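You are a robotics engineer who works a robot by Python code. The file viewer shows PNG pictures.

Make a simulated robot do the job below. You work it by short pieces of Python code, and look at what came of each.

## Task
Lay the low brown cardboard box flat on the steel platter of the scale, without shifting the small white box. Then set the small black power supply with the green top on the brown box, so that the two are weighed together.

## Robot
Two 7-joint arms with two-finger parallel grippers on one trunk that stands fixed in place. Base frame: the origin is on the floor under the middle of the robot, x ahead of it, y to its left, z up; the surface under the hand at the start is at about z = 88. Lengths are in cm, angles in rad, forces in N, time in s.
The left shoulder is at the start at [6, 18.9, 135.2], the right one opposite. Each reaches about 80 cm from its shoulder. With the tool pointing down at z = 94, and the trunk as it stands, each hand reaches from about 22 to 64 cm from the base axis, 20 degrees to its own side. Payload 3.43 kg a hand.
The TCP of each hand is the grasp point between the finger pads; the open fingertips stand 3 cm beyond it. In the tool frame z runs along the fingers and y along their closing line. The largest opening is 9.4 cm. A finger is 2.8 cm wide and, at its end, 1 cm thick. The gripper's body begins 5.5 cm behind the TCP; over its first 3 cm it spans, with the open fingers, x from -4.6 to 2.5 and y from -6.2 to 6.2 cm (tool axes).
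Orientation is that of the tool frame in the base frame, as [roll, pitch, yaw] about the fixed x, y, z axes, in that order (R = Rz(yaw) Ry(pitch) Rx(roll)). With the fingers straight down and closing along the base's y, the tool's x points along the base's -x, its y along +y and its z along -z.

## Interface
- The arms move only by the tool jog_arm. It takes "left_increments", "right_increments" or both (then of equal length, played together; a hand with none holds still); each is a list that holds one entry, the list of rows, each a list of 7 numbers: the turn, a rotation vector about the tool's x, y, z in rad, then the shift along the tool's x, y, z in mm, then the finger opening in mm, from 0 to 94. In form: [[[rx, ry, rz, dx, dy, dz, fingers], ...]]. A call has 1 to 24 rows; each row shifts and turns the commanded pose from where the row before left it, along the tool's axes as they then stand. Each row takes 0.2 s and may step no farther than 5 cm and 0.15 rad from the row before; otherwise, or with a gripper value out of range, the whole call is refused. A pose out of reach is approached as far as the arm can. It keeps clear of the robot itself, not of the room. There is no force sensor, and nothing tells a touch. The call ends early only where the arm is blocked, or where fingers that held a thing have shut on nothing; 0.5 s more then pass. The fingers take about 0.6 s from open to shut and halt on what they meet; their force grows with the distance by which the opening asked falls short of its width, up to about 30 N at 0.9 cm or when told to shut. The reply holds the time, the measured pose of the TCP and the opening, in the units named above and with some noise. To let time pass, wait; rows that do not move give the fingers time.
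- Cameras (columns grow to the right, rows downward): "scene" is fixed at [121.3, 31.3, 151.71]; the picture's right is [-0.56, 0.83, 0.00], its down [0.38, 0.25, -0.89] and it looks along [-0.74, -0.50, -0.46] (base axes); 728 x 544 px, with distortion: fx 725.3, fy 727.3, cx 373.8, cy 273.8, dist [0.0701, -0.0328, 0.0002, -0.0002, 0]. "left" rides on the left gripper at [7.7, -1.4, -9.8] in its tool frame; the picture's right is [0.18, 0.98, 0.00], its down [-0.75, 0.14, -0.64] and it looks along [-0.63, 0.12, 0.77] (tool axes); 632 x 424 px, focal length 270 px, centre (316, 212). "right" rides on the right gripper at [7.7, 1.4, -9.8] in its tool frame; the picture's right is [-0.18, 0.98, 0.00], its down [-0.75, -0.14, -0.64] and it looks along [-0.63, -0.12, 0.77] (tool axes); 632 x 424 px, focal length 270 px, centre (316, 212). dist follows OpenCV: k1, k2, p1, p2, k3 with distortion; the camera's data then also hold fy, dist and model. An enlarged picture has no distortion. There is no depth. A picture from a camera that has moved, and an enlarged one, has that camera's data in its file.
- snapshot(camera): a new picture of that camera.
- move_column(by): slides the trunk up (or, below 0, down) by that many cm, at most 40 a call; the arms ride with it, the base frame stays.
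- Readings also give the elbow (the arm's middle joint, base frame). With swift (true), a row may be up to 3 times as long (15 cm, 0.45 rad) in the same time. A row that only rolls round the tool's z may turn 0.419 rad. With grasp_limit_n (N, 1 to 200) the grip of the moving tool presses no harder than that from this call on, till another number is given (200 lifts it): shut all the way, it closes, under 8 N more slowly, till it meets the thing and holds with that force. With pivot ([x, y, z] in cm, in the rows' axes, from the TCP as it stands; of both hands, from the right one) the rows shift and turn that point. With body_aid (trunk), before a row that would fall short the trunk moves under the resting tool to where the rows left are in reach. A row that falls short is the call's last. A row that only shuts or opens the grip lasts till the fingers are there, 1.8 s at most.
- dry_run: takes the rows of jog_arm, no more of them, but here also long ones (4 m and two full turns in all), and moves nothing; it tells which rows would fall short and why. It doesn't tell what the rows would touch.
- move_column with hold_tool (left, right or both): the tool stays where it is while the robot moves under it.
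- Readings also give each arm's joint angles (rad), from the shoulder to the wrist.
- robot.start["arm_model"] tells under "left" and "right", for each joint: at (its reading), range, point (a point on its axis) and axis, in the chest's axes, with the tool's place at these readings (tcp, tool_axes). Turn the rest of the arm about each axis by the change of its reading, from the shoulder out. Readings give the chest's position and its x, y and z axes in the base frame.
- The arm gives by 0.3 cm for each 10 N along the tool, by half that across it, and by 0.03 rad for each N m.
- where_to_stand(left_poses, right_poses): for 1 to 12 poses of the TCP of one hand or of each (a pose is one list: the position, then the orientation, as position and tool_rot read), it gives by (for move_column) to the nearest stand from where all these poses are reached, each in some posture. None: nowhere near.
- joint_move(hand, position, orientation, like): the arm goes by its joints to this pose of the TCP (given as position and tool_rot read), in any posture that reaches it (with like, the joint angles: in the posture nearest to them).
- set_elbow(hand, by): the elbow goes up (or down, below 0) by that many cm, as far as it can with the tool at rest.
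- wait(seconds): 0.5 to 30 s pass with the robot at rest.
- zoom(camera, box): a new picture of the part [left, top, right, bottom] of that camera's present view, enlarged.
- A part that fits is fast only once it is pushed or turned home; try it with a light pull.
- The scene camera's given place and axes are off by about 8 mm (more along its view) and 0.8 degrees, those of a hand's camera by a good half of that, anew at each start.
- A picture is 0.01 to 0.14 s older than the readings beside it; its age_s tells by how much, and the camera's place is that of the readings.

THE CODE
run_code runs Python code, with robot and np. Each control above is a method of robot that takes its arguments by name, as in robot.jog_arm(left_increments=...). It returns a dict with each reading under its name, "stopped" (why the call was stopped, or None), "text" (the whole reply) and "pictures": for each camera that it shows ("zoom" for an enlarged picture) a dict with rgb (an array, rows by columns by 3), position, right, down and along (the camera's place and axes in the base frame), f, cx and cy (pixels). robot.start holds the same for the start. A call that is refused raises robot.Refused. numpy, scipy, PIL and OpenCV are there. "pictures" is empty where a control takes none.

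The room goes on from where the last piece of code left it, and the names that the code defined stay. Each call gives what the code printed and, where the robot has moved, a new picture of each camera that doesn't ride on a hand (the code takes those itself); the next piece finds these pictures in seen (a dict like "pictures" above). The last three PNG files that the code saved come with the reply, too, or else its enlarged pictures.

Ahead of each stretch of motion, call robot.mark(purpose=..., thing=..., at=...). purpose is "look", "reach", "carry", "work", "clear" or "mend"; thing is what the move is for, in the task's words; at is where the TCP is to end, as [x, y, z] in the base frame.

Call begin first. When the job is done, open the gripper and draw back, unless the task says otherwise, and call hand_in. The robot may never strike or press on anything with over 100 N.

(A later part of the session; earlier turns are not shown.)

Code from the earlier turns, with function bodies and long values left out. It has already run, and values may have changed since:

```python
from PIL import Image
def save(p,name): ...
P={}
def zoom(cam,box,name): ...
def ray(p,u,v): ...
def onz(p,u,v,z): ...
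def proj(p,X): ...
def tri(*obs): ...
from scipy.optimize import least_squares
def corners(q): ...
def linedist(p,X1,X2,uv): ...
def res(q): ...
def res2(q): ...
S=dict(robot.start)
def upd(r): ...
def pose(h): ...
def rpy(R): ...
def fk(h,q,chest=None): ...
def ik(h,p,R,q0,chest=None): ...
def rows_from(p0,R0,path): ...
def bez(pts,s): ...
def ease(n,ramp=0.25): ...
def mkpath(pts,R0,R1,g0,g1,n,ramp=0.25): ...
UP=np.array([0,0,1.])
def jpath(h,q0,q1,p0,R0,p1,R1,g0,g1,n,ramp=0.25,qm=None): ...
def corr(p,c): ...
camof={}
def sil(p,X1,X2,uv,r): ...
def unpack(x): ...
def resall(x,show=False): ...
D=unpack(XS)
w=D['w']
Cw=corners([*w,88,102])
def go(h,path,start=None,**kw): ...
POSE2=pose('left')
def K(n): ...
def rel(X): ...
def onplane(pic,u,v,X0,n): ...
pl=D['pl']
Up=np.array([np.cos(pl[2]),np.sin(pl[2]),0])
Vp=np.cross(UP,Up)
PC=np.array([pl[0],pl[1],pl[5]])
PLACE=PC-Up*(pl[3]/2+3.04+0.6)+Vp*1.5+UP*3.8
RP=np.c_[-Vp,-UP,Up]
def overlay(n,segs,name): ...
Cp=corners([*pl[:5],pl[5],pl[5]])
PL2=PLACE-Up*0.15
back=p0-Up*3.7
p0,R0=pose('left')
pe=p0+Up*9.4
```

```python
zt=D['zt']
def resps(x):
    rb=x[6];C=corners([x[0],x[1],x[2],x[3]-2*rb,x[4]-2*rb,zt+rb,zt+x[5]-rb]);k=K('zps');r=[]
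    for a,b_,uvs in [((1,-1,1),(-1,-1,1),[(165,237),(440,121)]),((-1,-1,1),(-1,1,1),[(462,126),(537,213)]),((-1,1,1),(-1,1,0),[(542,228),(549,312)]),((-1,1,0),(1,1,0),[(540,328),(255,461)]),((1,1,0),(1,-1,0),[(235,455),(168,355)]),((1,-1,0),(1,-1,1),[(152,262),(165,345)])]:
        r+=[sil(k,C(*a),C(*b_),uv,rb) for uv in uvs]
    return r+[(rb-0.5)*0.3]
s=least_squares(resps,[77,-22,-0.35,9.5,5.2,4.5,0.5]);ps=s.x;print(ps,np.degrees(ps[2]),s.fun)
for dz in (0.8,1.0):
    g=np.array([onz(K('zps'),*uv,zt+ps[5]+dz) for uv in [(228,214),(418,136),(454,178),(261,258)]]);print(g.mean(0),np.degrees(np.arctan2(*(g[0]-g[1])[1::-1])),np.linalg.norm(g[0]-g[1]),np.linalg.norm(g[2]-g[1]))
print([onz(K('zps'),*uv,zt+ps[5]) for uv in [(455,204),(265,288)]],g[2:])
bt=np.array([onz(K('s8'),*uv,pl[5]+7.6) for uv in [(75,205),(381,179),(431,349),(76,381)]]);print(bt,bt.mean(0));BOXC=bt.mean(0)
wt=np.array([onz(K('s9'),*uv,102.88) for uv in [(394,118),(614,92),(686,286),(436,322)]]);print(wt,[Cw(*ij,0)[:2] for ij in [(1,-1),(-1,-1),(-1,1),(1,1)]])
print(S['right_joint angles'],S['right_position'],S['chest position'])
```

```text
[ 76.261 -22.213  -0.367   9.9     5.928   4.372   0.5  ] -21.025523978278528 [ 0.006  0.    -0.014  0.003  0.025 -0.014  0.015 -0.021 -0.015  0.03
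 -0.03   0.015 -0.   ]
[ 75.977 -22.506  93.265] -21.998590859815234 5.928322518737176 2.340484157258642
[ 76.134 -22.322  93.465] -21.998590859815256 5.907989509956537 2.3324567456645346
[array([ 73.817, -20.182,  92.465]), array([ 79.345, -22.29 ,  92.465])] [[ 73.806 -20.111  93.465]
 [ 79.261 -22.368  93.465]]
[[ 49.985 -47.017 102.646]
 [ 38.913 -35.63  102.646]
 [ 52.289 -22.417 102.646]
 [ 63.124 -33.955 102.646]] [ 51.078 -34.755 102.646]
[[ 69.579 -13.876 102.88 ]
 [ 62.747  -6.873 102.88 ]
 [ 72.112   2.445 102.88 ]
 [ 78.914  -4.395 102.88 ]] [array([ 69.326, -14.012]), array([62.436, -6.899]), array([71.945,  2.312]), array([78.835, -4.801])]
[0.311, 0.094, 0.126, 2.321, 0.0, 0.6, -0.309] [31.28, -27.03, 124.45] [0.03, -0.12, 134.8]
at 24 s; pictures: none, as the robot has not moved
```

```python
p,R=POSE2
for nm,uv,x in [('rail top front',(523,72),-2.5),('rail bot front',(497,383),-2.5),('rail top back',(603,62),-2.5),('rail bot back',(570,372),-2.5),('purple top back',(697,66),-2.3),('purple bot',(655,360),-2.2),('purple far top',(640,0),2)]:
    X=onplane(K('s3'),*uv,p+R[:,0]*x,R[:,0]);print(nm,R.T@(X-p))
p,R=pose('left')
for nm,uv in [('flange top',(690,223)),('flange bot',(690,372)),('flange top2',(720,227)),('flange bot2',(708,367))]:
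    o,d=ray(K('s8'),*uv);n=np.cross(d,R[:,2]);n/=np.linalg.norm(n);X=onplane(K('s8'),*uv,p,np.cross(n,R[:,2]));print(nm,(o-p)@n,(R.T@(X-p))[2])
R8=corr(P['r8'],D['c'][2])
for uv in [(320,33),(345,30),(347,56),(322,60),(348,25)]:
    print('cam',R.T@(onz(R8,*uv,p[2]+2.8)-p))
zoom('right',[300,0,480,180],'c3')
zoom('scene',[320,0,440,90],'s10')
zoom('scene',[350,220,510,340],'s11')
```

```text
rail top front [-2.5   -5.435 -5.019]
rail bot front [-2.5    4.343 -5.067]
rail top back [-2.5   -5.448 -7.174]
rail bot back [-2.5    4.318 -7.144]
purple top back [-2.3   -4.85  -9.892]
purple bot [-2.2    4.564 -9.745]
purple far top [  2.     -4.322 -10.199]
flange top 3.6365229676104294 -11.991986994812251
flange bot -3.9765006801811547 -11.218187812147896
flange top2 3.2905405931280307 -13.554583397219304
flange bot2 -3.817073550953241 -12.188580067416767
cam [ 10.322  -2.853 -11.557]
cam [  8.409  -2.854 -13.195]
cam [  6.797  -2.846 -11.522]
cam [ 8.749 -2.845 -9.707]
cam [  8.424  -2.855 -13.689]
c3 (424, 632, 3) {'position': array([ 23.54, -25.67, 134.25]), 'right': array([ 0.184,  0.983, -0.   ]), 'down': array([ 0.756, -0.142,  0.639]), 'along': array([ 0.628, -0.118, -0.769]), 'f': 636.6, 'cx': 141.7, 'cy': 499.4, 'age_s': 0.048}
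s10 (543, 728, 3) {'position': array([121.3 ,  31.3 , 151.71]), 'right': array([-0.557,  0.83 ,  0.   ]), 'down': array([ 0.38 ,  0.255, -0.889]), 'along': array([-0.739, -0.496, -0.457]), 'f': 4421.2, 'cx': 326.2, 'cy': 1652.3, 'age_s': 0.058}
s11 (543, 728, 3) {'position': array([121.3 ,  31.3 , 151.71]), 'right': array([-0.557,  0.83 ,  0.   ]), 'down': array([ 0.38 ,  0.255, -0.889]), 'along': array([-0.739, -0.496, -0.457]), 'f': 3292.0, 'cx': 109.6, 'cy': 243.3, 'age_s': 0.058}
at 24 s; pictures: c3.png, s10.png, s11.png
```

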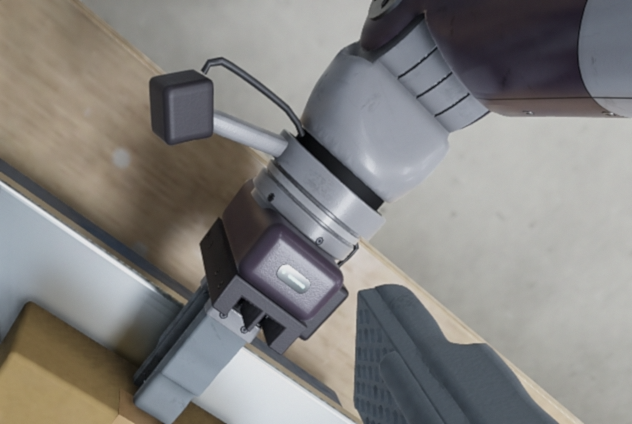

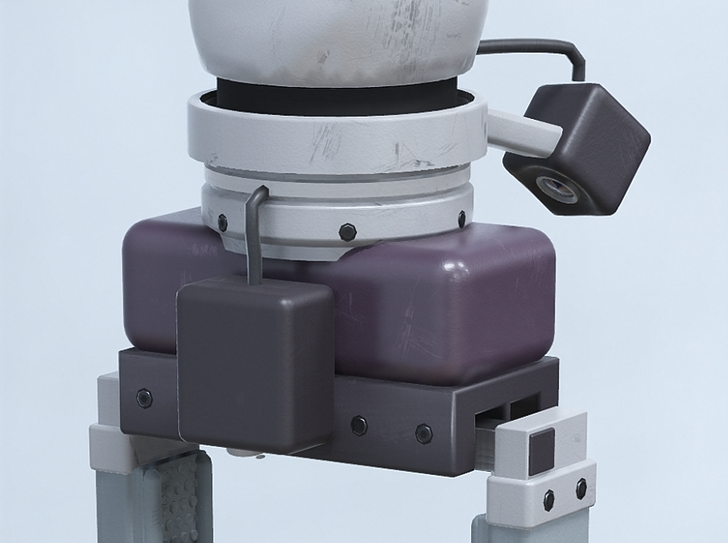

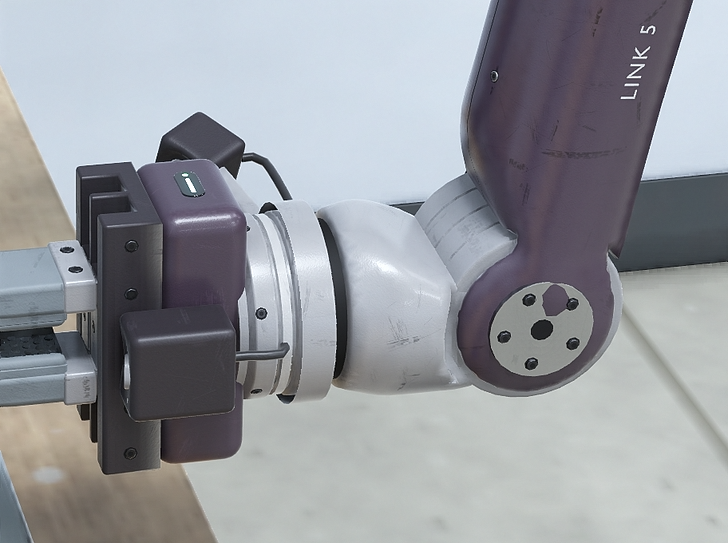

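```python
def boxpts(lo,hi,n=5):
    g=np.stack(np.meshgrid(*[np.linspace(a,b_,n) for a,b_ in zip(lo,hi)]),-1).reshape(-1,3);return g
def hand(h,op):
    sg=1 if h=='right' else -1;o=op/20
    ang=np.linspace(0,2*np.pi,24,endpoint=False)
    M=np.c_[[-0.18*sg,0.98,0],[-0.75,-0.14*sg,-0.64],[-0.63,-0.12*sg,0.77]]
    return dict(body=np.r_[boxpts([-2.4,-5,-10.4],[2.4,5,-5.3],7),boxpts([-4.6,-1.7,-9.6],[-2,1.7,-5.6])],
      wrist=np.array([[3.9*np.cos(a),3.9*np.sin(a),z] for a in ang for z in np.linspace(-24,-10.4,12)]),
      cam=boxpts([-1.5,-1.5,-3],[1.5,1.5,0.1])@M.T+[7.7,1.4*sg,-9.8],
      fing=np.r_[boxpts([-1.4,o,-6.5],[1.4,o+1.5,3.04]),boxpts([-1.4,-o-1.5,-6.5],[1.4,-o,3.04])])
def sdf(X,q):
    cx,cy,th,a,b_,z0,z1=q;c,s_=np.cos(th),np.sin(th);d=X-[cx,cy,(z0+z1)/2]
    l=np.abs(np.c_[d[:,0]*c+d[:,1]*s_,-d[:,0]*s_+d[:,1]*c,d[:,2]])-[a/2,b_/2,(z1-z0)/2]
    return np.linalg.norm(np.maximum(l,0),axis=1)+np.minimum(l.max(1),0)
tw=PC+Up*9-Vp*(17.5+9);tb=PC+Up*16
OBS=dict(white=[*w,88,102.9],plat=[*pl[:3],35,35,88,95.1],brown=[*BOXC[:2],pl[2],15.9,18.9,95,102.7],table=[tb[0],tb[1],pl[2],80,200,80,88.1],tower=[tw[0],tw[1],pl[2],20,18,88,125])
def clear(h,p,R,op,q=None,chest=None,obs=None):
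    out={}
    H={k:v@R.T+p for k,v in hand(h,op).items()}
    for on,o in (obs or OBS).items():
        c={k:sdf(v,o).min() for k,v in H.items()}
        if q is not None:
            pts=fk(h,q,chest)[2];seg=np.r_[np.linspace(pts[5],pts[4],10),np.linspace(pts[4],pts[3],5)];c['arm']=sdf(seg,o).min()-4.5
        k=min(c,key=c.get);out[on]=(k,round(float(c[k]),1))
    return out
def toolR(head,pitch,flip=False):
    hd=np.array([np.cos(head),np.sin(head),0]);z=hd*np.cos(pitch)-UP*np.sin(pitch);y=np.cross(UP,hd)*(-1 if flip else 1);return np.c_[np.cross(y,z),y,z]
PSC=np.array([76.2,-22.25,0]);HP=np.radians(-21.5);hh=np.array([np.cos(HP),np.sin(HP),0])
for head in (-21.5,-15):
  for pit in (40,45,50,55):
    for off in (-0.7,0.5):
        R=toolR(np.radians(head),np.radians(pit));p=PSC+hh*off+UP*92.0
        o=[]
        for cz in (106,111,116):
            q,e=ik('right',p,R,np.array([0,1.3,0.3,0.4,0.3,0.6,0]),[0.1,-0.1,cz]);o.append(round(e,1))
        q,e=ik('right',p,R,np.array([0,1.3,0.3,0.4,0.3,0.6,0]),[0.1,-0.1,111])
        print(head,pit,off,o,q.round(2),clear('right',p,R,85,q,[0.1,-0.1,111]))
```

```text
-21.5 40 -0.7 [np.float64(0.0), np.float64(0.0), np.float64(0.0)] [-0.05  1.09  0.77  0.03 -0.68  0.52  0.9 ] {'white': ('body', 0.2), 'plat': ('body', 2.7), 'brown': ('arm', 3.3), 'table': ('fing', 0.9), 'tower': ('arm', 28.8)}
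-21.5 40 0.5 [np.float64(0.0), np.float64(0.0), np.float64(0.0)] [-0.04  1.19  0.64  0.03 -0.64  0.54  0.84] {'white': ('body', 0.4), 'plat': ('body', 3.1), 'brown': ('arm', 3.1), 'table': ('fing', 0.9), 'tower': ('arm', 28.6)}
-21.5 45 -0.7 [np.float64(0.0), np.float64(0.0), np.float64(0.0)] [-0.04  1.15  0.65  0.03 -0.51  0.62  0.73] {'white': ('body', 0.3), 'plat': ('fing', 3.1), 'brown': ('arm', 3.8), 'table': ('fing', 0.8), 'tower': ('arm', 28.6)}
-21.5 45 0.5 [np.float64(0.0), np.float64(0.0), np.float64(0.0)] [-0.03  1.27  0.49  0.03 -0.48  0.66  0.68] {'white': ('body', 0.8), 'plat': ('fing', 3.6), 'brown': ('arm', 3.5), 'table': ('fing', 0.8), 'tower': ('arm', 28.3)}
-21.5 50 -0.7 [np.float64(0.0), np.float64(0.0), np.float64(0.0)] [-0.03  1.22  0.46  0.15 -0.41  0.7   0.64] {'white': ('body', 0.2), 'plat': ('fing', 3.3), 'brown': ('arm', 4.7), 'table': ('fing', 0.7), 'tower': ('arm', 28.2)}
-21.5 50 0.5 [np.float64(0.0), np.float64(0.0), np.float64(0.0)] [-0.02  1.37  0.24  0.18 -0.38  0.73  0.6 ] {'white': ('body', 1.3), 'plat': ('fing', 3.8), 'brown': ('arm', 4.3), 'table': ('fing', 0.7), 'tower': ('arm', 28.0)}
-21.5 55 -0.7 [np.float64(0.0), np.float64(0.0), np.float64(0.0)] [-0.02  1.36  0.18  0.26 -0.31  0.8   0.55] {'white': ('body', 0.8), 'plat': ('fing', 3.6), 'brown': ('arm', 5.3), 'table': ('fing', 0.6), 'tower': ('arm', 27.9)}
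-21.5 55 0.5 [np.float64(0.4), np.float64(0.3), np.float64(0.7)] [-0.01  1.61 -0.21  0.34 -0.29  0.85  0.52] {'white': ('wrist', 1.7), 'plat': ('fing', 4.1), 'brown': ('arm', 4.6), 'table': ('fing', 0.6), 'tower': ('arm', 27.7)}
-15 40 -0.7 [np.float64(0.0), np.float64(0.0), np.float64(0.0)] [-0.02  1.04  0.84  0.03 -0.53  0.43  0.68] {'white': ('body', 1.1), 'plat': ('body', 2.2), 'brown': ('arm', 2.3), 'table': ('fing', 0.9), 'tower': ('arm', 27.8)}
-15 40 0.5 [np.float64(0.0), np.float64(0.0), np.float64(0.0)] [-0.01  1.13  0.71  0.03 -0.49  0.45  0.62] {'white': ('body', 1.3), 'plat': ('body', 2.6), 'brown': ('arm', 2.1), 'table': ('fing', 0.9), 'tower': ('arm', 27.5)}
-15 45 -0.7 [np.float64(0.0), np.float64(0.0), np.float64(0.0)] [-0.01  1.09  0.71  0.08 -0.39  0.53  0.54] {'white': ('body', 1.1), 'plat': ('body', 2.7), 'brown': ('arm', 3.2), 'table': ('fing', 0.8), 'tower': ('arm', 27.6)}
-15 45 0.5 [np.float64(0.0), np.float64(0.0), np.float64(0.0)] [-0.    1.19  0.56  0.1  -0.36  0.55  0.5 ] {'white': ('body', 1.3), 'plat': ('body', 3.1), 'brown': ('arm', 3.1), 'table': ('fing', 0.8), 'tower': ('arm', 27.4)}
-15 50 -0.7 [np.float64(0.0), np.float64(0.0), np.float64(0.0)] [-0.01  1.15  0.49  0.26 -0.31  0.59  0.47] {'white': ('body', 1.1), 'plat': ('cam', 3.1), 'brown': ('arm', 4.5), 'table': ('fing', 0.7), 'tower': ('arm', 27.4)}
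-15 50 0.5 [np.float64(0.0), np.float64(0.0), np.float64(0.0)] [ 0.    1.28  0.32  0.24 -0.28  0.64  0.43] {'white': ('body', 1.4), 'plat': ('body', 3.5), 'brown': ('arm', 4.2), 'table': ('fing', 0.7), 'tower': ('arm', 27.2)}
-15 55 -0.7 [np.float64(0.0), np.float64(0.0), np.float64(0.0)] [ 0.    1.28  0.25  0.31 -0.23  0.72  0.39] {'white': ('body', 1.1), 'plat': ('cam', 3.2), 'brown': ('arm', 5.2), 'table': ('fing', 0.6), 'tower': ('arm', 27.2)}
-15 55 0.5 [np.float64(0.0), np.float64(0.0), np.float64(0.3)] [ 0.01  1.57 -0.14  0.32 -0.2   0.81  0.35] {'white': ('body', 1.8), 'plat': ('cam', 3.7), 'brown': ('arm', 4.4), 'table': ('fing', 0.6), 'tower': ('arm', 26.9)}
at 24 s; pictures: none, as the robot has not moved
```

```python
nn=np.cross(UP,hh)
RG=toolR(np.radians(-20),np.radians(52));GP=PSC+hh*0.6-nn*0.2+UP*92.3
DROP=23
PRE=GP-RG[:,2]*4+UP*8
p0,R0=pose('left');park=np.array([41,1,119.])
pathL=mkpath([p0,p0-Up*11,p0-Up*11+Vp*8+UP*8,park],R0,R0,15,94,14,0.3)
pathL=[(p,R,15 if i<4 else min(94,15+(i-3)*20)) for i,(p,R,g) in enumerate(pathL)]
print([min(v[1] for v in clear('left',p,R,g).values()) for p,R,g in pathL])
print(np.linalg.norm(np.array(rows_from(p0,R0,pathL))[:,3:6],axis=1).max())
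dL=robot.dry_run(left_increments=[rows_from(p0,R0,pathL)])['text'];print(dL)
pr,Rr=pose('right')
pathR=mkpath([pr,PRE+UP*DROP],Rr,RG,94,88,15,0.3)
print(np.linalg.norm(np.array(rows_from(pr,Rr,pathR))[:,3:6],axis=1).max())
PUT=GP+np.r_[BOXC[:2]-PSC[:2],102.65-zt]
dR=robot.dry_run(right_increments=[rows_from(pr,Rr,pathR+[(GP+UP*DROP,RG,88),(PRE+UP*(DROP+6),RG,88),(PUT+UP*(DROP+4),RG,88),(PUT+UP*DROP,RG,88)])])['text'];print(dR)
for s_ in np.linspace(0,1,6): print(clear('right',PRE*(1-s_)+GP*s_,RG,88))
print(robot.where_to_stand(right_poses=[list(map(float,GP))+rpy(RG),list(map(float,PUT))+rpy(RG)])['text'])
```

```text
[0.5, 1.6, 1.9, 2.8, 3.8, 5.3, 6.9, 8.8, 11.5, 14.5, 17.9, 20.2, 21.4, 21.9]
41.82330144417995
every row is in reach
36.952454875776034
every row is in reach
{'white': ('body', 4.0), 'plat': ('fing', 7.0), 'brown': ('fing', 9.8), 'table': ('fing', 12.1), 'tower': ('wrist', 35.9)}
{'white': ('body', 2.8), 'plat': ('fing', 5.8), 'brown': ('fing', 9.3), 'table': ('fing', 9.9), 'tower': ('wrist', 36.0)}
{'white': ('body', 1.9), 'plat': ('fing', 5.3), 'brown': ('body', 9.1), 'table': ('fing', 7.6), 'tower': ('wrist', 36.1)}
{'white': ('body', 1.0), 'plat': ('fing', 4.7), 'brown': ('body', 8.8), 'table': ('fing', 5.4), 'tower': ('wrist', 36.2)}
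{'white': ('body', 1.2), 'plat': ('fing', 4.2), 'brown': ('body', 9.0), 'table': ('fing', 3.2), 'tower': ('wrist', 36.3)}
{'white': ('body', 1.7), 'plat': ('fing', 3.7), 'brown': ('body', 9.2), 'table': ('fing', 0.9), 'tower': ('wrist', 36.4)}
by: None
at 24 s; pictures: scene
```

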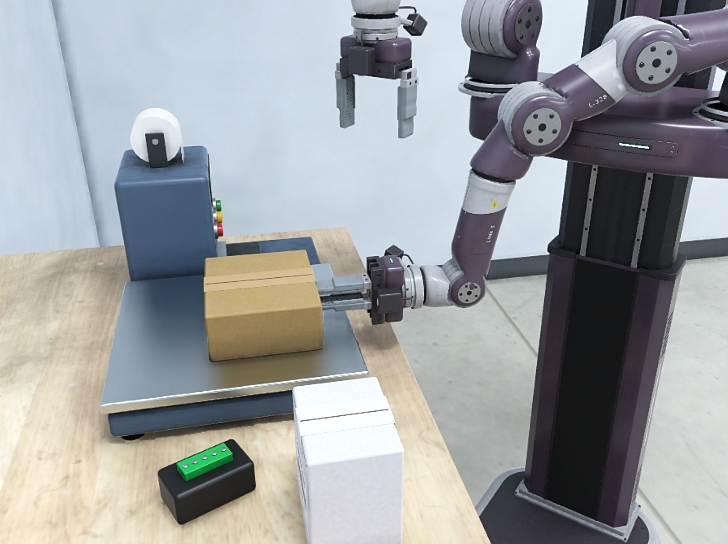

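```python
robot.mark(purpose='clear',thing='low brown cardboard box',at=list(map(float,park)))
r=go('left',pathL)
zoom('right',[0,120,150,220],'disp')
for back_ in (0,1,2,4):
    print(back_,robot.where_to_stand(right_poses=[list(map(float,GP-hh*back_))+rpy(RG)])['text'])
print(robot.where_to_stand(right_poses=[list(map(float,PUT))+rpy(RG)])['text'])
pr,Rr=pose('right')
for dr in (20,23,26):
  for ex in (0,0.7,1.4):
    pathR=mkpath([pr,PRE+UP*dr],Rr,RG,94,88,15,0.3)
    print(dr,ex,robot.dry_run(right_increments=[rows_from(pr,Rr,pathR+[(GP+UP*dr+hh*ex,RG,88)])])['text'])
```

```text
stopped None t 26.8 [ 41.16   1.2  119.11] err [0.16 0.2  0.11] [-0.001  0.006  0.001] open 9.41 [-0.147, 0.822, 0.564, 2.143, -0.682, -1.878, 1.333]
disp (424, 632, 3) {'position': array([ 23.73, -25.68, 134.26]), 'right': array([ 0.185,  0.983, -0.001]), 'down': array([ 0.755, -0.141,  0.64 ]), 'along': array([ 0.629, -0.119, -0.768]), 'f': 1138.7, 'cx': 1331.4, 'cy': 389.0, 'age_s': 0.048}
0 by: None
1 by: None
2 by: None
4 by: -20.0
by: 0.0
20 0 every row is in reach
20 0.7 every row is in reach
20 1.4 right hand would fall short: row 16 (row 16: the arm is stretched; short by 2.1 cm and 0.0 rad; no clear posture reaches the last pose from here; with body_aid the robot looks for a place from which the rows are in reach)
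23 0 every row is in reach
23 0.7 every row is in reach
23 1.4 right hand would fall short: row 16 (row 16: the arm is stretched; short by 1.7 cm and 0.0 rad; no clear posture reaches the last pose from here; it does with the tool turned by [0.14, -0.454, 0.227] rad about the base axes; with body_aid the robot looks for a place from which the rows are in reach)
26 0 every row is in reach
26 0.7 every row is in reach
26 1.4 right hand would fall short: row 16 (row 16: the arm is stretched; short by 1.6 cm and 0.0 rad; no clear posture reaches the last pose from here; it does with the tool turned by [0.14, -0.454, 0.227] rad about the base axes; with body_aid the robot looks for a place from which the rows are in reach)
at 27 s; pictures: scene, disp.png
```

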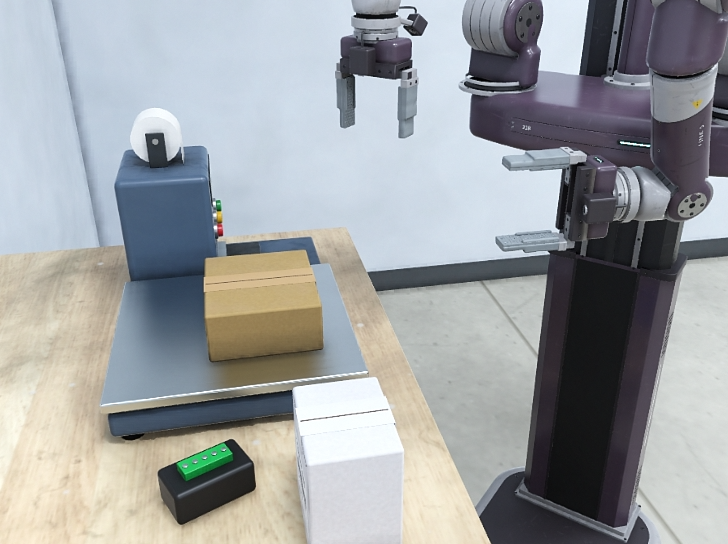

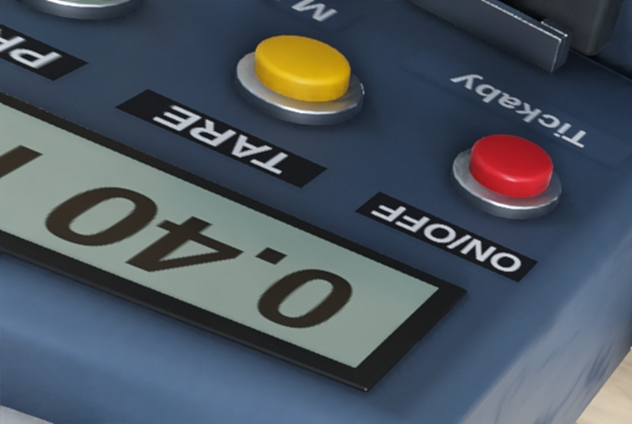

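```python
RG=toolR(np.radians(-19.5),np.radians(51));GP=PSC+hh*0.6-nn*0.25+UP*92.3
PRE=GP-RG[:,2]*3+UP*8.5-nn*1.2
print(GP,PRE)
for s_ in np.linspace(0,1,6): print(clear('right',PRE*(1-s_)+GP*s_,RG,94))
pl_,Rl_=pose('left');print(clear('left',pl_-UP*23,Rl_,94))
pr,Rr=pose('right')
pathR=mkpath([pr,PRE+UP*DROP],Rr,RG,94,94,15,0.3)
robot.mark(purpose='reach',thing='small black power supply with the green top',at=list(map(float,GP)))
r=go('right',pathR)
if r['stopped'] is None:
    r=upd(robot.move_column(by=-DROP));print(r['text'])
POSE9=pose('right')
P['r9']=robot.snapshot(camera='right')['pictures']['right'];save(P['r9'],'r9.png')
zoom('scene',[110,270,450,544],'s12');camof['s12']=0
```

```text
[ 76.667 -22.703  92.3  ] [ 74.447 -23.189 103.131]
{'white': ('body', 4.4), 'plat': ('fing', 6.1), 'brown': ('fing', 8.6), 'table': ('fing', 11.8), 'tower': ('wrist', 34.5)}
{'white': ('body', 3.3), 'plat': ('fing', 4.9), 'brown': ('fing', 8.2), 'table': ('fing', 9.6), 'tower': ('wrist', 34.8)}
{'white': ('body', 2.3), 'plat': ('fing', 4.5), 'brown': ('fing', 8.2), 'table': ('fing', 7.5), 'tower': ('wrist', 35.2)}
{'white': ('body', 1.4), 'plat': ('fing', 4.1), 'brown': ('body', 8.3), 'table': ('fing', 5.3), 'tower': ('wrist', 35.5)}
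{'white': ('body', 1.4), 'plat': ('fing', 3.7), 'brown': ('body', 8.7), 'table': ('fing', 3.1), 'tower': ('wrist', 35.8)}
{'white': ('body', 1.6), 'plat': ('fing', 3.3), 'brown': ('wrist', 8.9), 'table': ('fing', 1.0), 'tower': ('wrist', 36.2)}
{'white': ('fing', 19.4), 'plat': ('fing', 16.3), 'brown': ('fing', 22.8), 'table': ('fing', 9.9), 'tower': ('fing', 48.7)}
stopped None t 30.9 [ 74.25 -23.29 126.27] err [-0.197 -0.101  0.139] [-0.001  0.    -0.004] open 9.38 [0.0, 1.075, -0.075, 0.92, -0.382, 0.602, 0.59]
t: 34.4
left_position: [41.01, 1.28, 96.12]
left_tool_rot: [-1.572, -0.004, -2.362]
left_opening: 9.41
left_joint angles: [-0.148, 0.84, 0.538, 2.164, -0.684, -1.89, 1.325]
left_elbow: [33.76, 14.64, 122.79]
right_position: [74.28, -23.21, 103.31]
right_tool_rot: [-3.14, 0.681, 2.799]
right_opening: 9.38
right_joint angles: [0.0, 1.073, -0.066, 0.908, -0.38, 0.609, 0.588]
right_elbow: [35.39, -18.72, 125.23]
trunk travel left (down, up): [-69.4, 29.6]
chest position: [0.29, -0.05, 112.18]
chest axes: [[1.0, 0.0, -0.0023], [0.0, 1.0, 0.0002], [0.0023, -0.0002, 1.0]]
s12 (543, 728, 3) {'position': array([121.3 ,  31.3 , 151.71]), 'right': array([-0.557,  0.83 ,  0.   ]), 'down': array([ 0.38 ,  0.255, -0.889]), 'along': array([-0.739, -0.496, -0.457]), 'f': 1454.6, 'cx': 549.7, 'cy': 7.5, 'age_s': 0.065}
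at 34 s; pictures: scene, r9.png, s12.png
```

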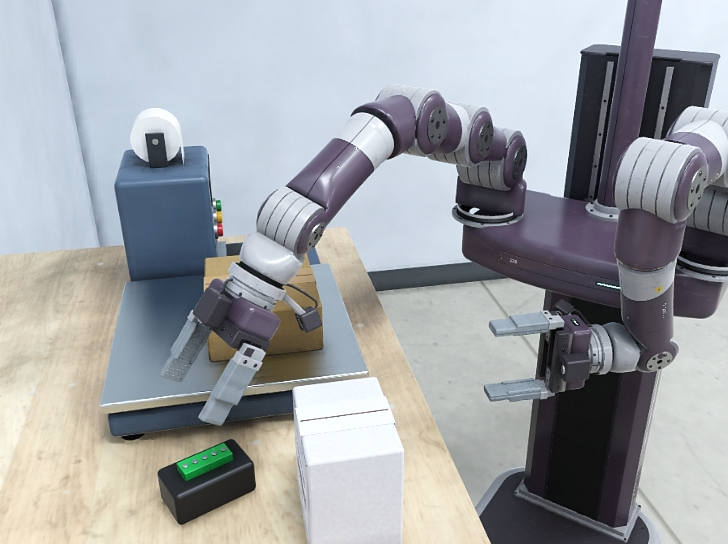

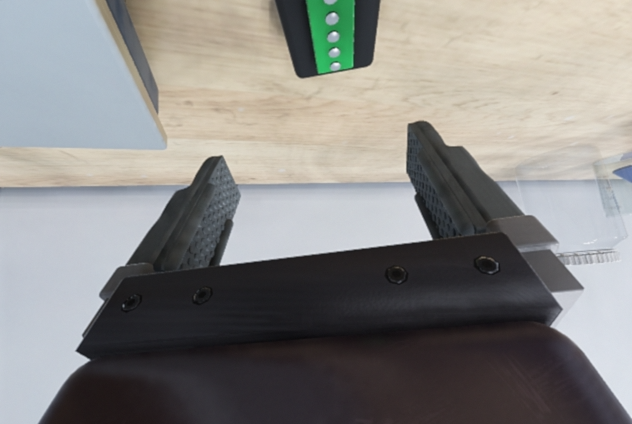

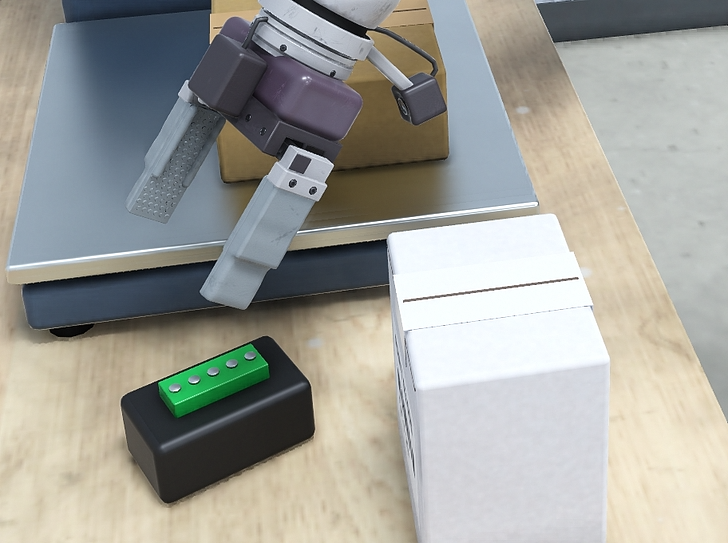

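```python
R9=corr(P['r9'],D['c'][2])
for a,b_ in [((335.5,66.5),(262,225)),((334.5,53),(302,208)),((333.5,37),(340,192)),((332,19),(378,175))]:
    X,e=tri((R9,*a),(K('zps'),*b_));print(X,np.array(e),(X-PSC)@hh,(X-PSC)@nn)
print(onz(R9,165,149,pl[5]),Cp(1,1,1))
p,R=POSE9
print([proj(K('s12'),p+R@(D['ft']*[i,-1,1])) for i in (-1,1)])
path=mkpath([p,GP+UP*5-nn*1.0,GP],R,RG,94,94,9,0.4)
print([clear('right',a,b_,94)['white'] for a,b_,_ in path])
OBS2=dict(ps=[*ps[:5],88,92.5]);print([clear('right',a,b_,94,obs=OBS2)['ps'] for a,b_,_ in path])
print(robot.dry_run(right_increments=[rows_from(p,R,path)])['text'])
```

```text
[ 78.579 -22.923  93.865] [0.038 0.038] 2.460650206903434 0.24551103989147952
[ 77.46  -22.489  93.88 ] [0.024 0.024] 1.2600471487225995 0.23910725334004543
[ 76.366 -22.066  93.865] [0.032 0.032] 0.08726210100936725 0.2318250193265824
[ 75.251 -21.651  93.885] [0.028 0.028] -1.1024461008624058 0.20963889321177448
[ 77.395 -38.788  95.046] [ 77.355 -39.163  95.046]
[array([128.379, 217.331]), array([165.09 , 228.304])]
[('body', 4.2), ('body', 3.8), ('body', 3.2), ('body', 2.5), ('body', 1.8), ('body', 1.7), ('body', 1.7), ('body', 1.6), ('body', 1.6)]
[('fing', 7.2), ('fing', 6.0), ('fing', 4.4), ('fing', 2.7), ('fing', 1.2), ('fing', 1.0), ('fing', 1.2), ('fing', 1.3), ('fing', 1.4)]
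every row is in reach
at 34 s; pictures: scene
```

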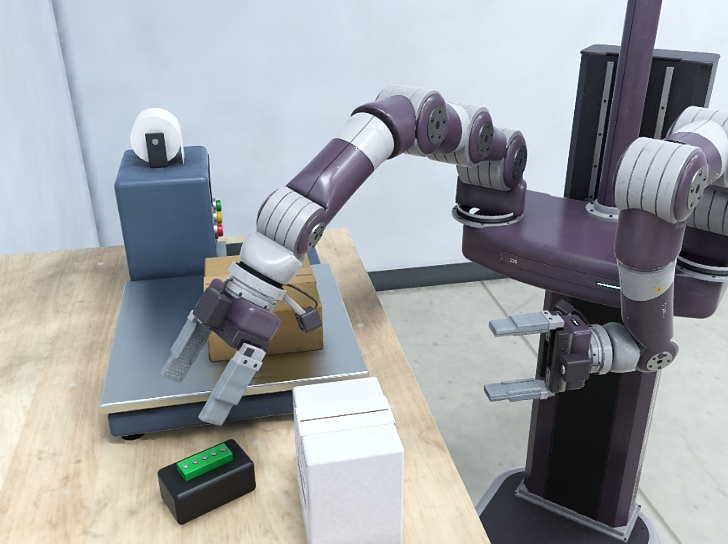

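```python
GP=PSC+hh*0.6+nn*0.0+UP*92.4;RG=toolR(np.radians(-20),np.radians(51))
p,R=pose('right')
path=mkpath([p,GP+UP*5-nn*1.0,GP],R,RG,94,94,9,0.4)
path=[(a,b_,g) for (a,b_,_),g in zip(path,[94]*6+[90,84,76])]+[(GP,RG,40),(GP,RG,40)]
r=go('right',path)
POSE10=pose('right')
P['r10']=robot.snapshot(camera='right')['pictures']['right'];save(P['r10'],'r10.png')
zoom('scene',[110,320,410,544],'s13');camof['s13']=0
```

```text
stopped None t 37.3 [ 76.82 -22.59  92.27] err [ 0.062 -0.12  -0.13 ] [-0.001  0.     0.004] open 6.37 [-0.012, 1.417, -0.086, 0.607, -0.407, 0.59, 0.627]
s13 (543, 728, 3) {'position': array([121.3 ,  31.3 , 151.71]), 'right': array([-0.557,  0.83 ,  0.   ]), 'down': array([ 0.38 ,  0.255, -0.889]), 'along': array([-0.739, -0.496, -0.457]), 'f': 1774.0, 'cx': 639.5, 'cy': -111.0, 'age_s': 0.066}
at 37 s; pictures: scene, r10.png, s13.png
```

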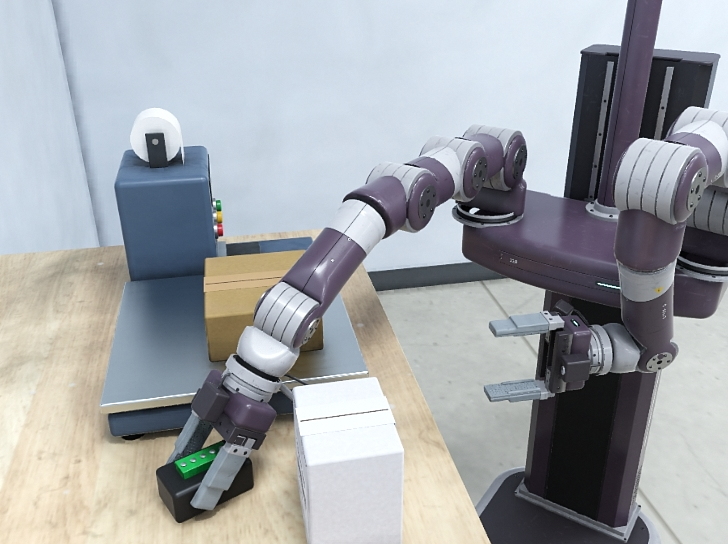

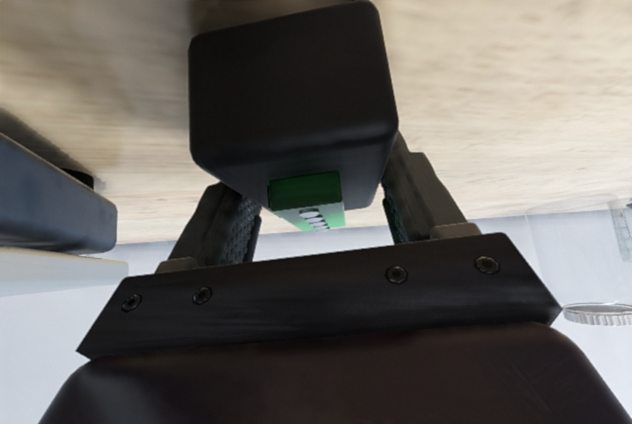

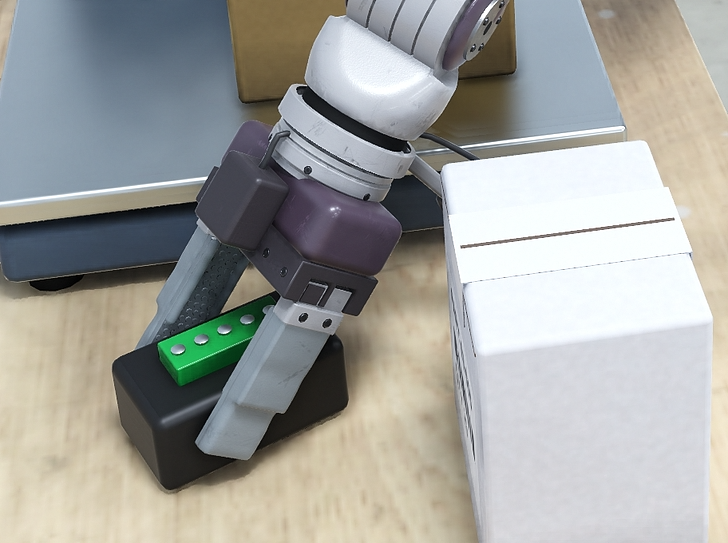

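```python
p,R=POSE10
psc=PSC+nn*0.05
PUT=p+np.r_[BOXC[:2]-psc[:2],102.68-zt];print(PUT)
Cps=corners([psc[0],psc[1],np.radians(-20),10,6,zt,zt+4.4]);PSP=np.array([Cps(i,j,0) for i in np.linspace(-1,1,5) for j in (-1,0,1)])-p
path=mkpath([p,p+UP*14-nn*2,p+UP*23-nn*2-hh*4,PUT+UP*8+hh*2,PUT+UP*1.2],R,R,40,40,22,0.3)
print([min(v[1] for v in clear('right',a,b_,64).values()) for a,b_,_ in path])
print([round(float(min(sdf(PSP+a,o).min() for k,o in OBS.items() if k!='table')),1) for a,_,_ in path])
rows=rows_from(p,R,path);print(np.linalg.norm(np.array(rows)[:,3:6],axis=1).round())
d=robot.dry_run(right_increments=[rows])['text'];print(d)
if 'every row' in d:
    robot.mark(purpose='carry',thing='small black power supply with the green top',at=list(map(float,PUT)))
    r=go('right',path)
    POSE11=pose('right')
    P['r11']=robot.snapshot(camera='right')['pictures']['right'];save(P['r11'],'r11.png')
    zoom('scene',[170,200,370,370],'s14');camof['s14']=0
```

```text
[ 51.679 -35.141 106.856]
[1.3, 1.7, 1.7, 2.3, 3.5, 4.8, 6.1, 7.7, 8.2, 7.2, 6.3, 6.1, 6.4, 6.6, 6.5, 6.0, 5.3, 4.5, 3.6, 2.8, 2.3, 2.1]
[4.9, 5.0, 5.0, 5.1, 4.8, 5.1, 5.4, 6.0, 6.6, 5.5, 4.8, 5.0, 5.5, 5.6, 5.5, 5.1, 4.4, 3.6, 2.7, 1.9, 1.4, 1.2]
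[ 4. 11. 18. 22. 25. 26. 25. 24. 24. 24. 24. 25. 26. 26. 25. 24. 22. 18.
 13.  9.  6.  2.]
every row is in reach
stopped stopped in row 11 (right hand): the held thing left the tool; the commanded pose is now the measured one t 39.8 [ 69.47 -26.16 109.99] err [17.791  8.981  1.934] [ 0.004 -0.001 -0.001] open 3.99 [0.058, 0.764, 0.007, 1.168, -0.335, 0.564, 0.513]
s14 (543, 728, 3) {'position': array([121.3 ,  31.3 , 151.71]), 'right': array([-0.557,  0.83 ,  0.   ]), 'down': array([ 0.38 ,  0.255, -0.889]), 'along': array([-0.739, -0.496, -0.457]), 'f': 2323.9, 'cx': 694.7, 'cy': 235.6, 'age_s': 0.06}
at 40 s; pictures: scene, r11.png, s14.png
```

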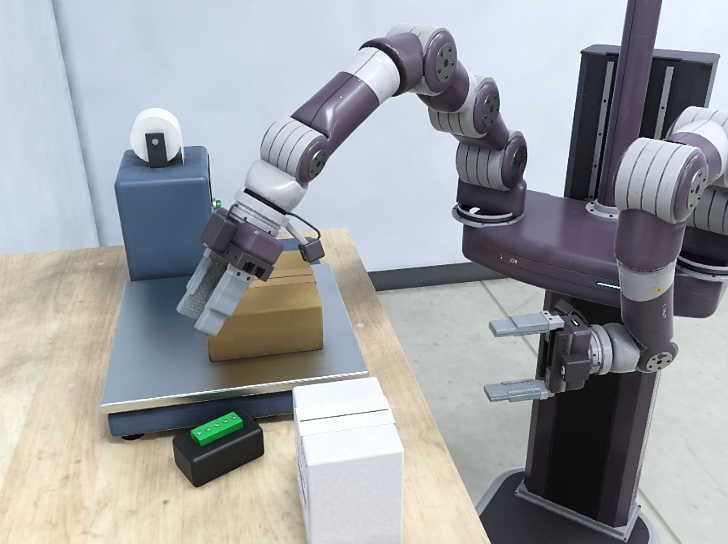

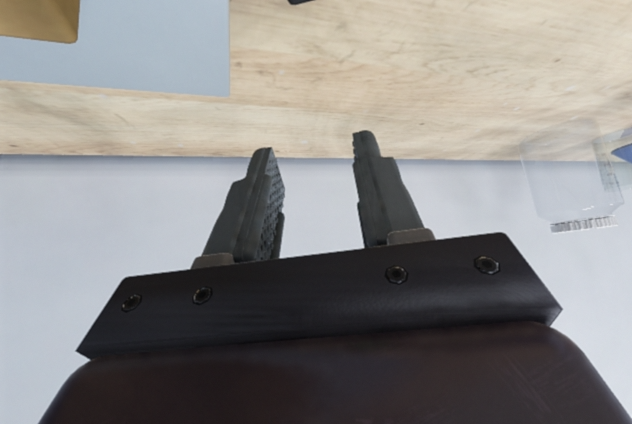

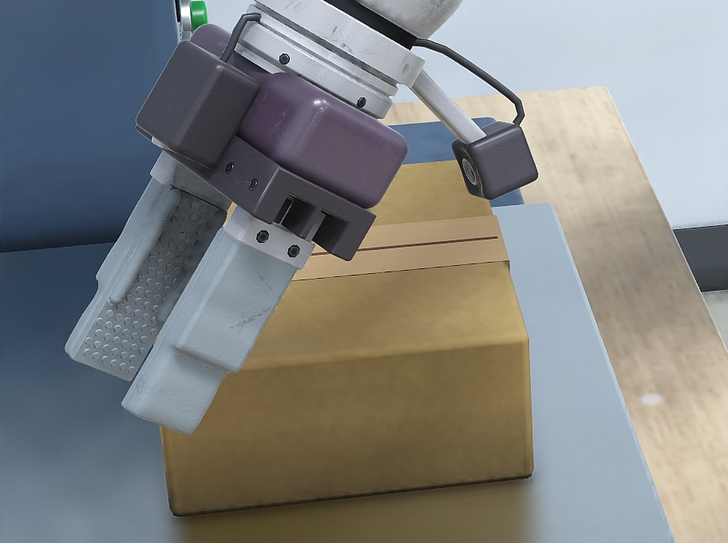

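```python
zoom('scene',[150,390,290,500],'p2');camof['p2']=0
zoom('scene',[165,245,285,345],'f2');camof['f2']=0
zoom('right',[200,115,440,275],'f3');camof['f3']=2
```

```text
p2 (543, 728, 3) {'position': array([121.3 ,  31.3 , 151.71]), 'right': array([-0.557,  0.83 ,  0.   ]), 'down': array([ 0.38 ,  0.255, -0.889]), 'along': array([-0.739, -0.496, -0.457]), 'f': 3611.5, 'cx': 1123.6, 'cy': -572.3, 'age_s': 0.06}
f2 (543, 728, 3) {'position': array([121.3 ,  31.3 , 151.71]), 'right': array([-0.557,  0.83 ,  0.   ]), 'down': array([ 0.38 ,  0.255, -0.889]), 'along': array([-0.739, -0.496, -0.457]), 'f': 3954.3, 'cx': 1171.5, 'cy': 156.2, 'age_s': 0.06}
f3 (424, 632, 3) {'position': array([ 58.37, -20.81, 112.64]), 'right': array([0.467, 0.876, 0.118]), 'down': array([ 0.121, -0.196,  0.973]), 'along': array([ 0.876, -0.44 , -0.198]), 'f': 711.7, 'cx': 305.5, 'cy': 256.8, 'age_s': 0.049}
at 40 s; pictures: p2.png, f2.png, f3.png
```

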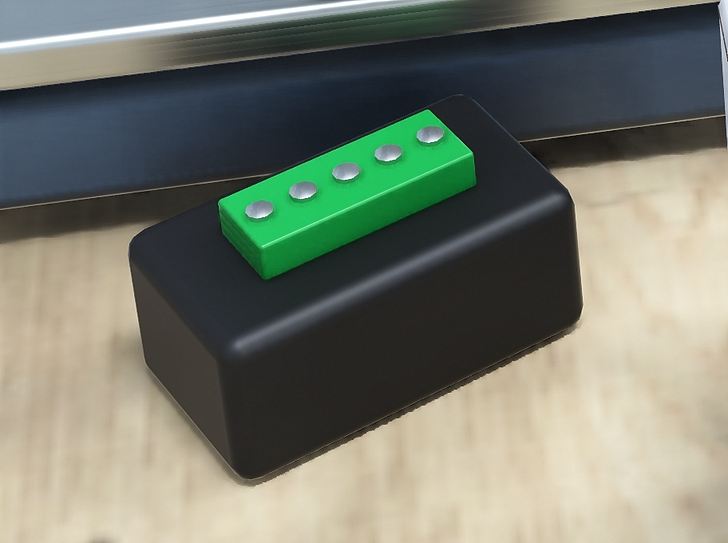

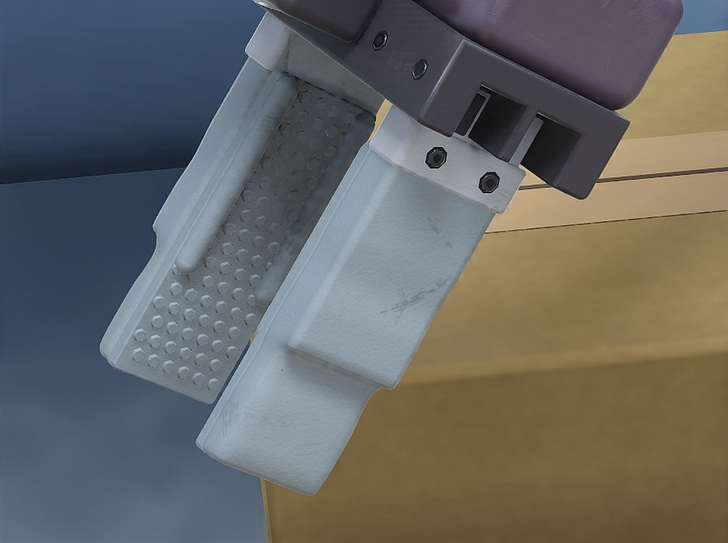

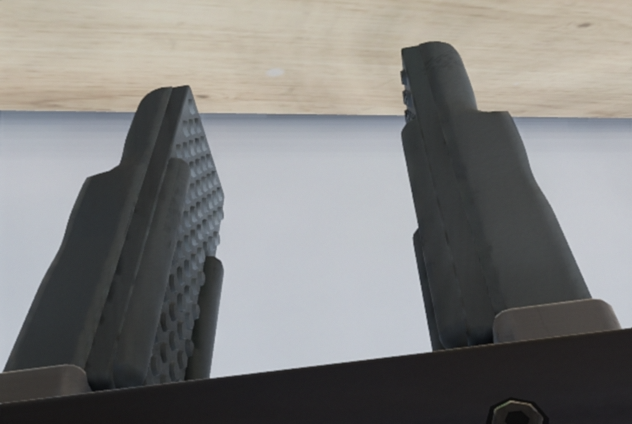

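```python
R10=corr(P['r10'],D['c'][2])
Image.fromarray(P['r10']['rgb'][:270,150:450]).resize((1200,1080),Image.BICUBIC).save('r10big.png')
p,R=POSE11
for uv in [(183,271),(263,303)]:
    X=onplane(K('f2'),*uv,p-R[:,1]*1.9,R[:,1]);print('rib end',R.T@(X-p))
for uv in [(113,366),(212,404)]:
    X=onplane(K('f2'),*uv,p-R[:,1]*2.04,R[:,1]);print('tip',R.T@(X-p))
for uv,x in [((189,162),1.15),((224,264),-1.15),((402,132),1.15),((413,236),-1.15),((189,85),1.35),((401,49),1.35)]:
    X=onplane(K('f3'),*uv,p+R[:,0]*x,R[:,0]);print(uv,R.T@(X-p))
def resps2(x):
    rb=x[6];r=[]
    def add(k,pos,obs,wt=1):
        C=corners([*pos,x[3]-2*rb,x[4]-2*rb,zt+rb,zt+x[5]-rb])
        for a,b_,uvs in obs: r.extend([wt*sil(k,C(*a),C(*b_),uv,rb) for uv in uvs])
    add(K('zps'),x[:3],[((1,-1,1),(-1,-1,1),[(165,237),(440,121)]),((-1,-1,1),(-1,1,1),[(462,126),(537,213)]),((-1,1,1),(-1,1,0),[(542,228),(549,312)]),((-1,1,0),(1,1,0),[(540,328),(255,461)]),((1,1,0),(1,-1,0),[(235,455),(168,355)]),((1,-1,0),(1,-1,1),[(152,262),(165,345)])])
    add(K('p2'),x[7:10],[((1,-1,1),(-1,-1,1),[(145,228),(448,96)]),((-1,-1,1),(-1,1,1),[(474,100),(568,191)]),((-1,1,1),(-1,1,0),[(575,208),(583,310)]),((-1,1,0),(1,1,0),[(575,323),(258,478)]),((1,1,0),(1,-1,0),[(238,474),(150,368)]),((1,-1,0),(1,-1,1),[(129,254),(145,356)])])
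    add(R10,x[10:13],[((-1,-1,0),(-1,1,0),[(203,34),(355,1)]),((-1,-1,0),(-1,-1,1),[(188,55),(190,148)]),((-1,1,0),(-1,1,1),[(380,18),(399,122)]),((-1,-1,1),(1,-1,1),[(198,167),(260,205)]),((-1,1,1),(1,1,1),[(396,140),(373,200)])],0.5)
    return r+[(rb-0.5)*0.3,(x[10]-x[0])*.1,(x[11]-x[1])*.1]
s=least_squares(resps2,np.r_[ps,72,-24,-0.35,ps[:3]]);ps2=s.x;print(ps2,np.degrees(ps2[[2,9,12]]),s.fun.round(2))
print([onz(K('p2'),*uv,93.87) for uv in [(259,209),(346,171),(430,134)]])
```

```text
rib end [-1.182 -1.9    0.17 ]
rib end [ 1.031 -1.9    0.149]
tip [-1.439 -2.04   2.712]
tip [ 1.281 -2.04   2.709]
(189, 162) [ 1.15  -2.077  0.689]
(224, 264) [-1.15  -2.059  0.632]
(402, 132) [1.15  1.565 0.558]
(413, 236) [-1.15   1.557  0.666]
(189, 85) [ 1.35  -2.359  3.27 ]
(401, 49) [1.35  1.837 3.232]
[ 76.182 -22.336  -0.366   9.765   5.738   4.076   0.024  70.959 -25.435
  -0.318  76.723 -22.562  -0.365] [-20.984 -18.194 -20.897] [ 0.01 -0.   -0.01  0.    0.   -0.01 -0.01  0.   -0.01  0.01  0.01 -0.01
 -0.01 -0.02 -0.01  0.02 -0.02  0.01  0.01 -0.   -0.01 -0.    0.   -0.01
  0.01 -0.    0.01  0.01 -0.    0.01 -0.01  0.01 -0.    0.01 -0.14  0.05
 -0.02]
[array([ 73.481, -25.91 ,  93.87 ]), array([ 71.217, -25.141,  93.87 ]), array([ 68.957, -24.385,  93.87 ])]
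at 40 s; pictures: r10big.png
```

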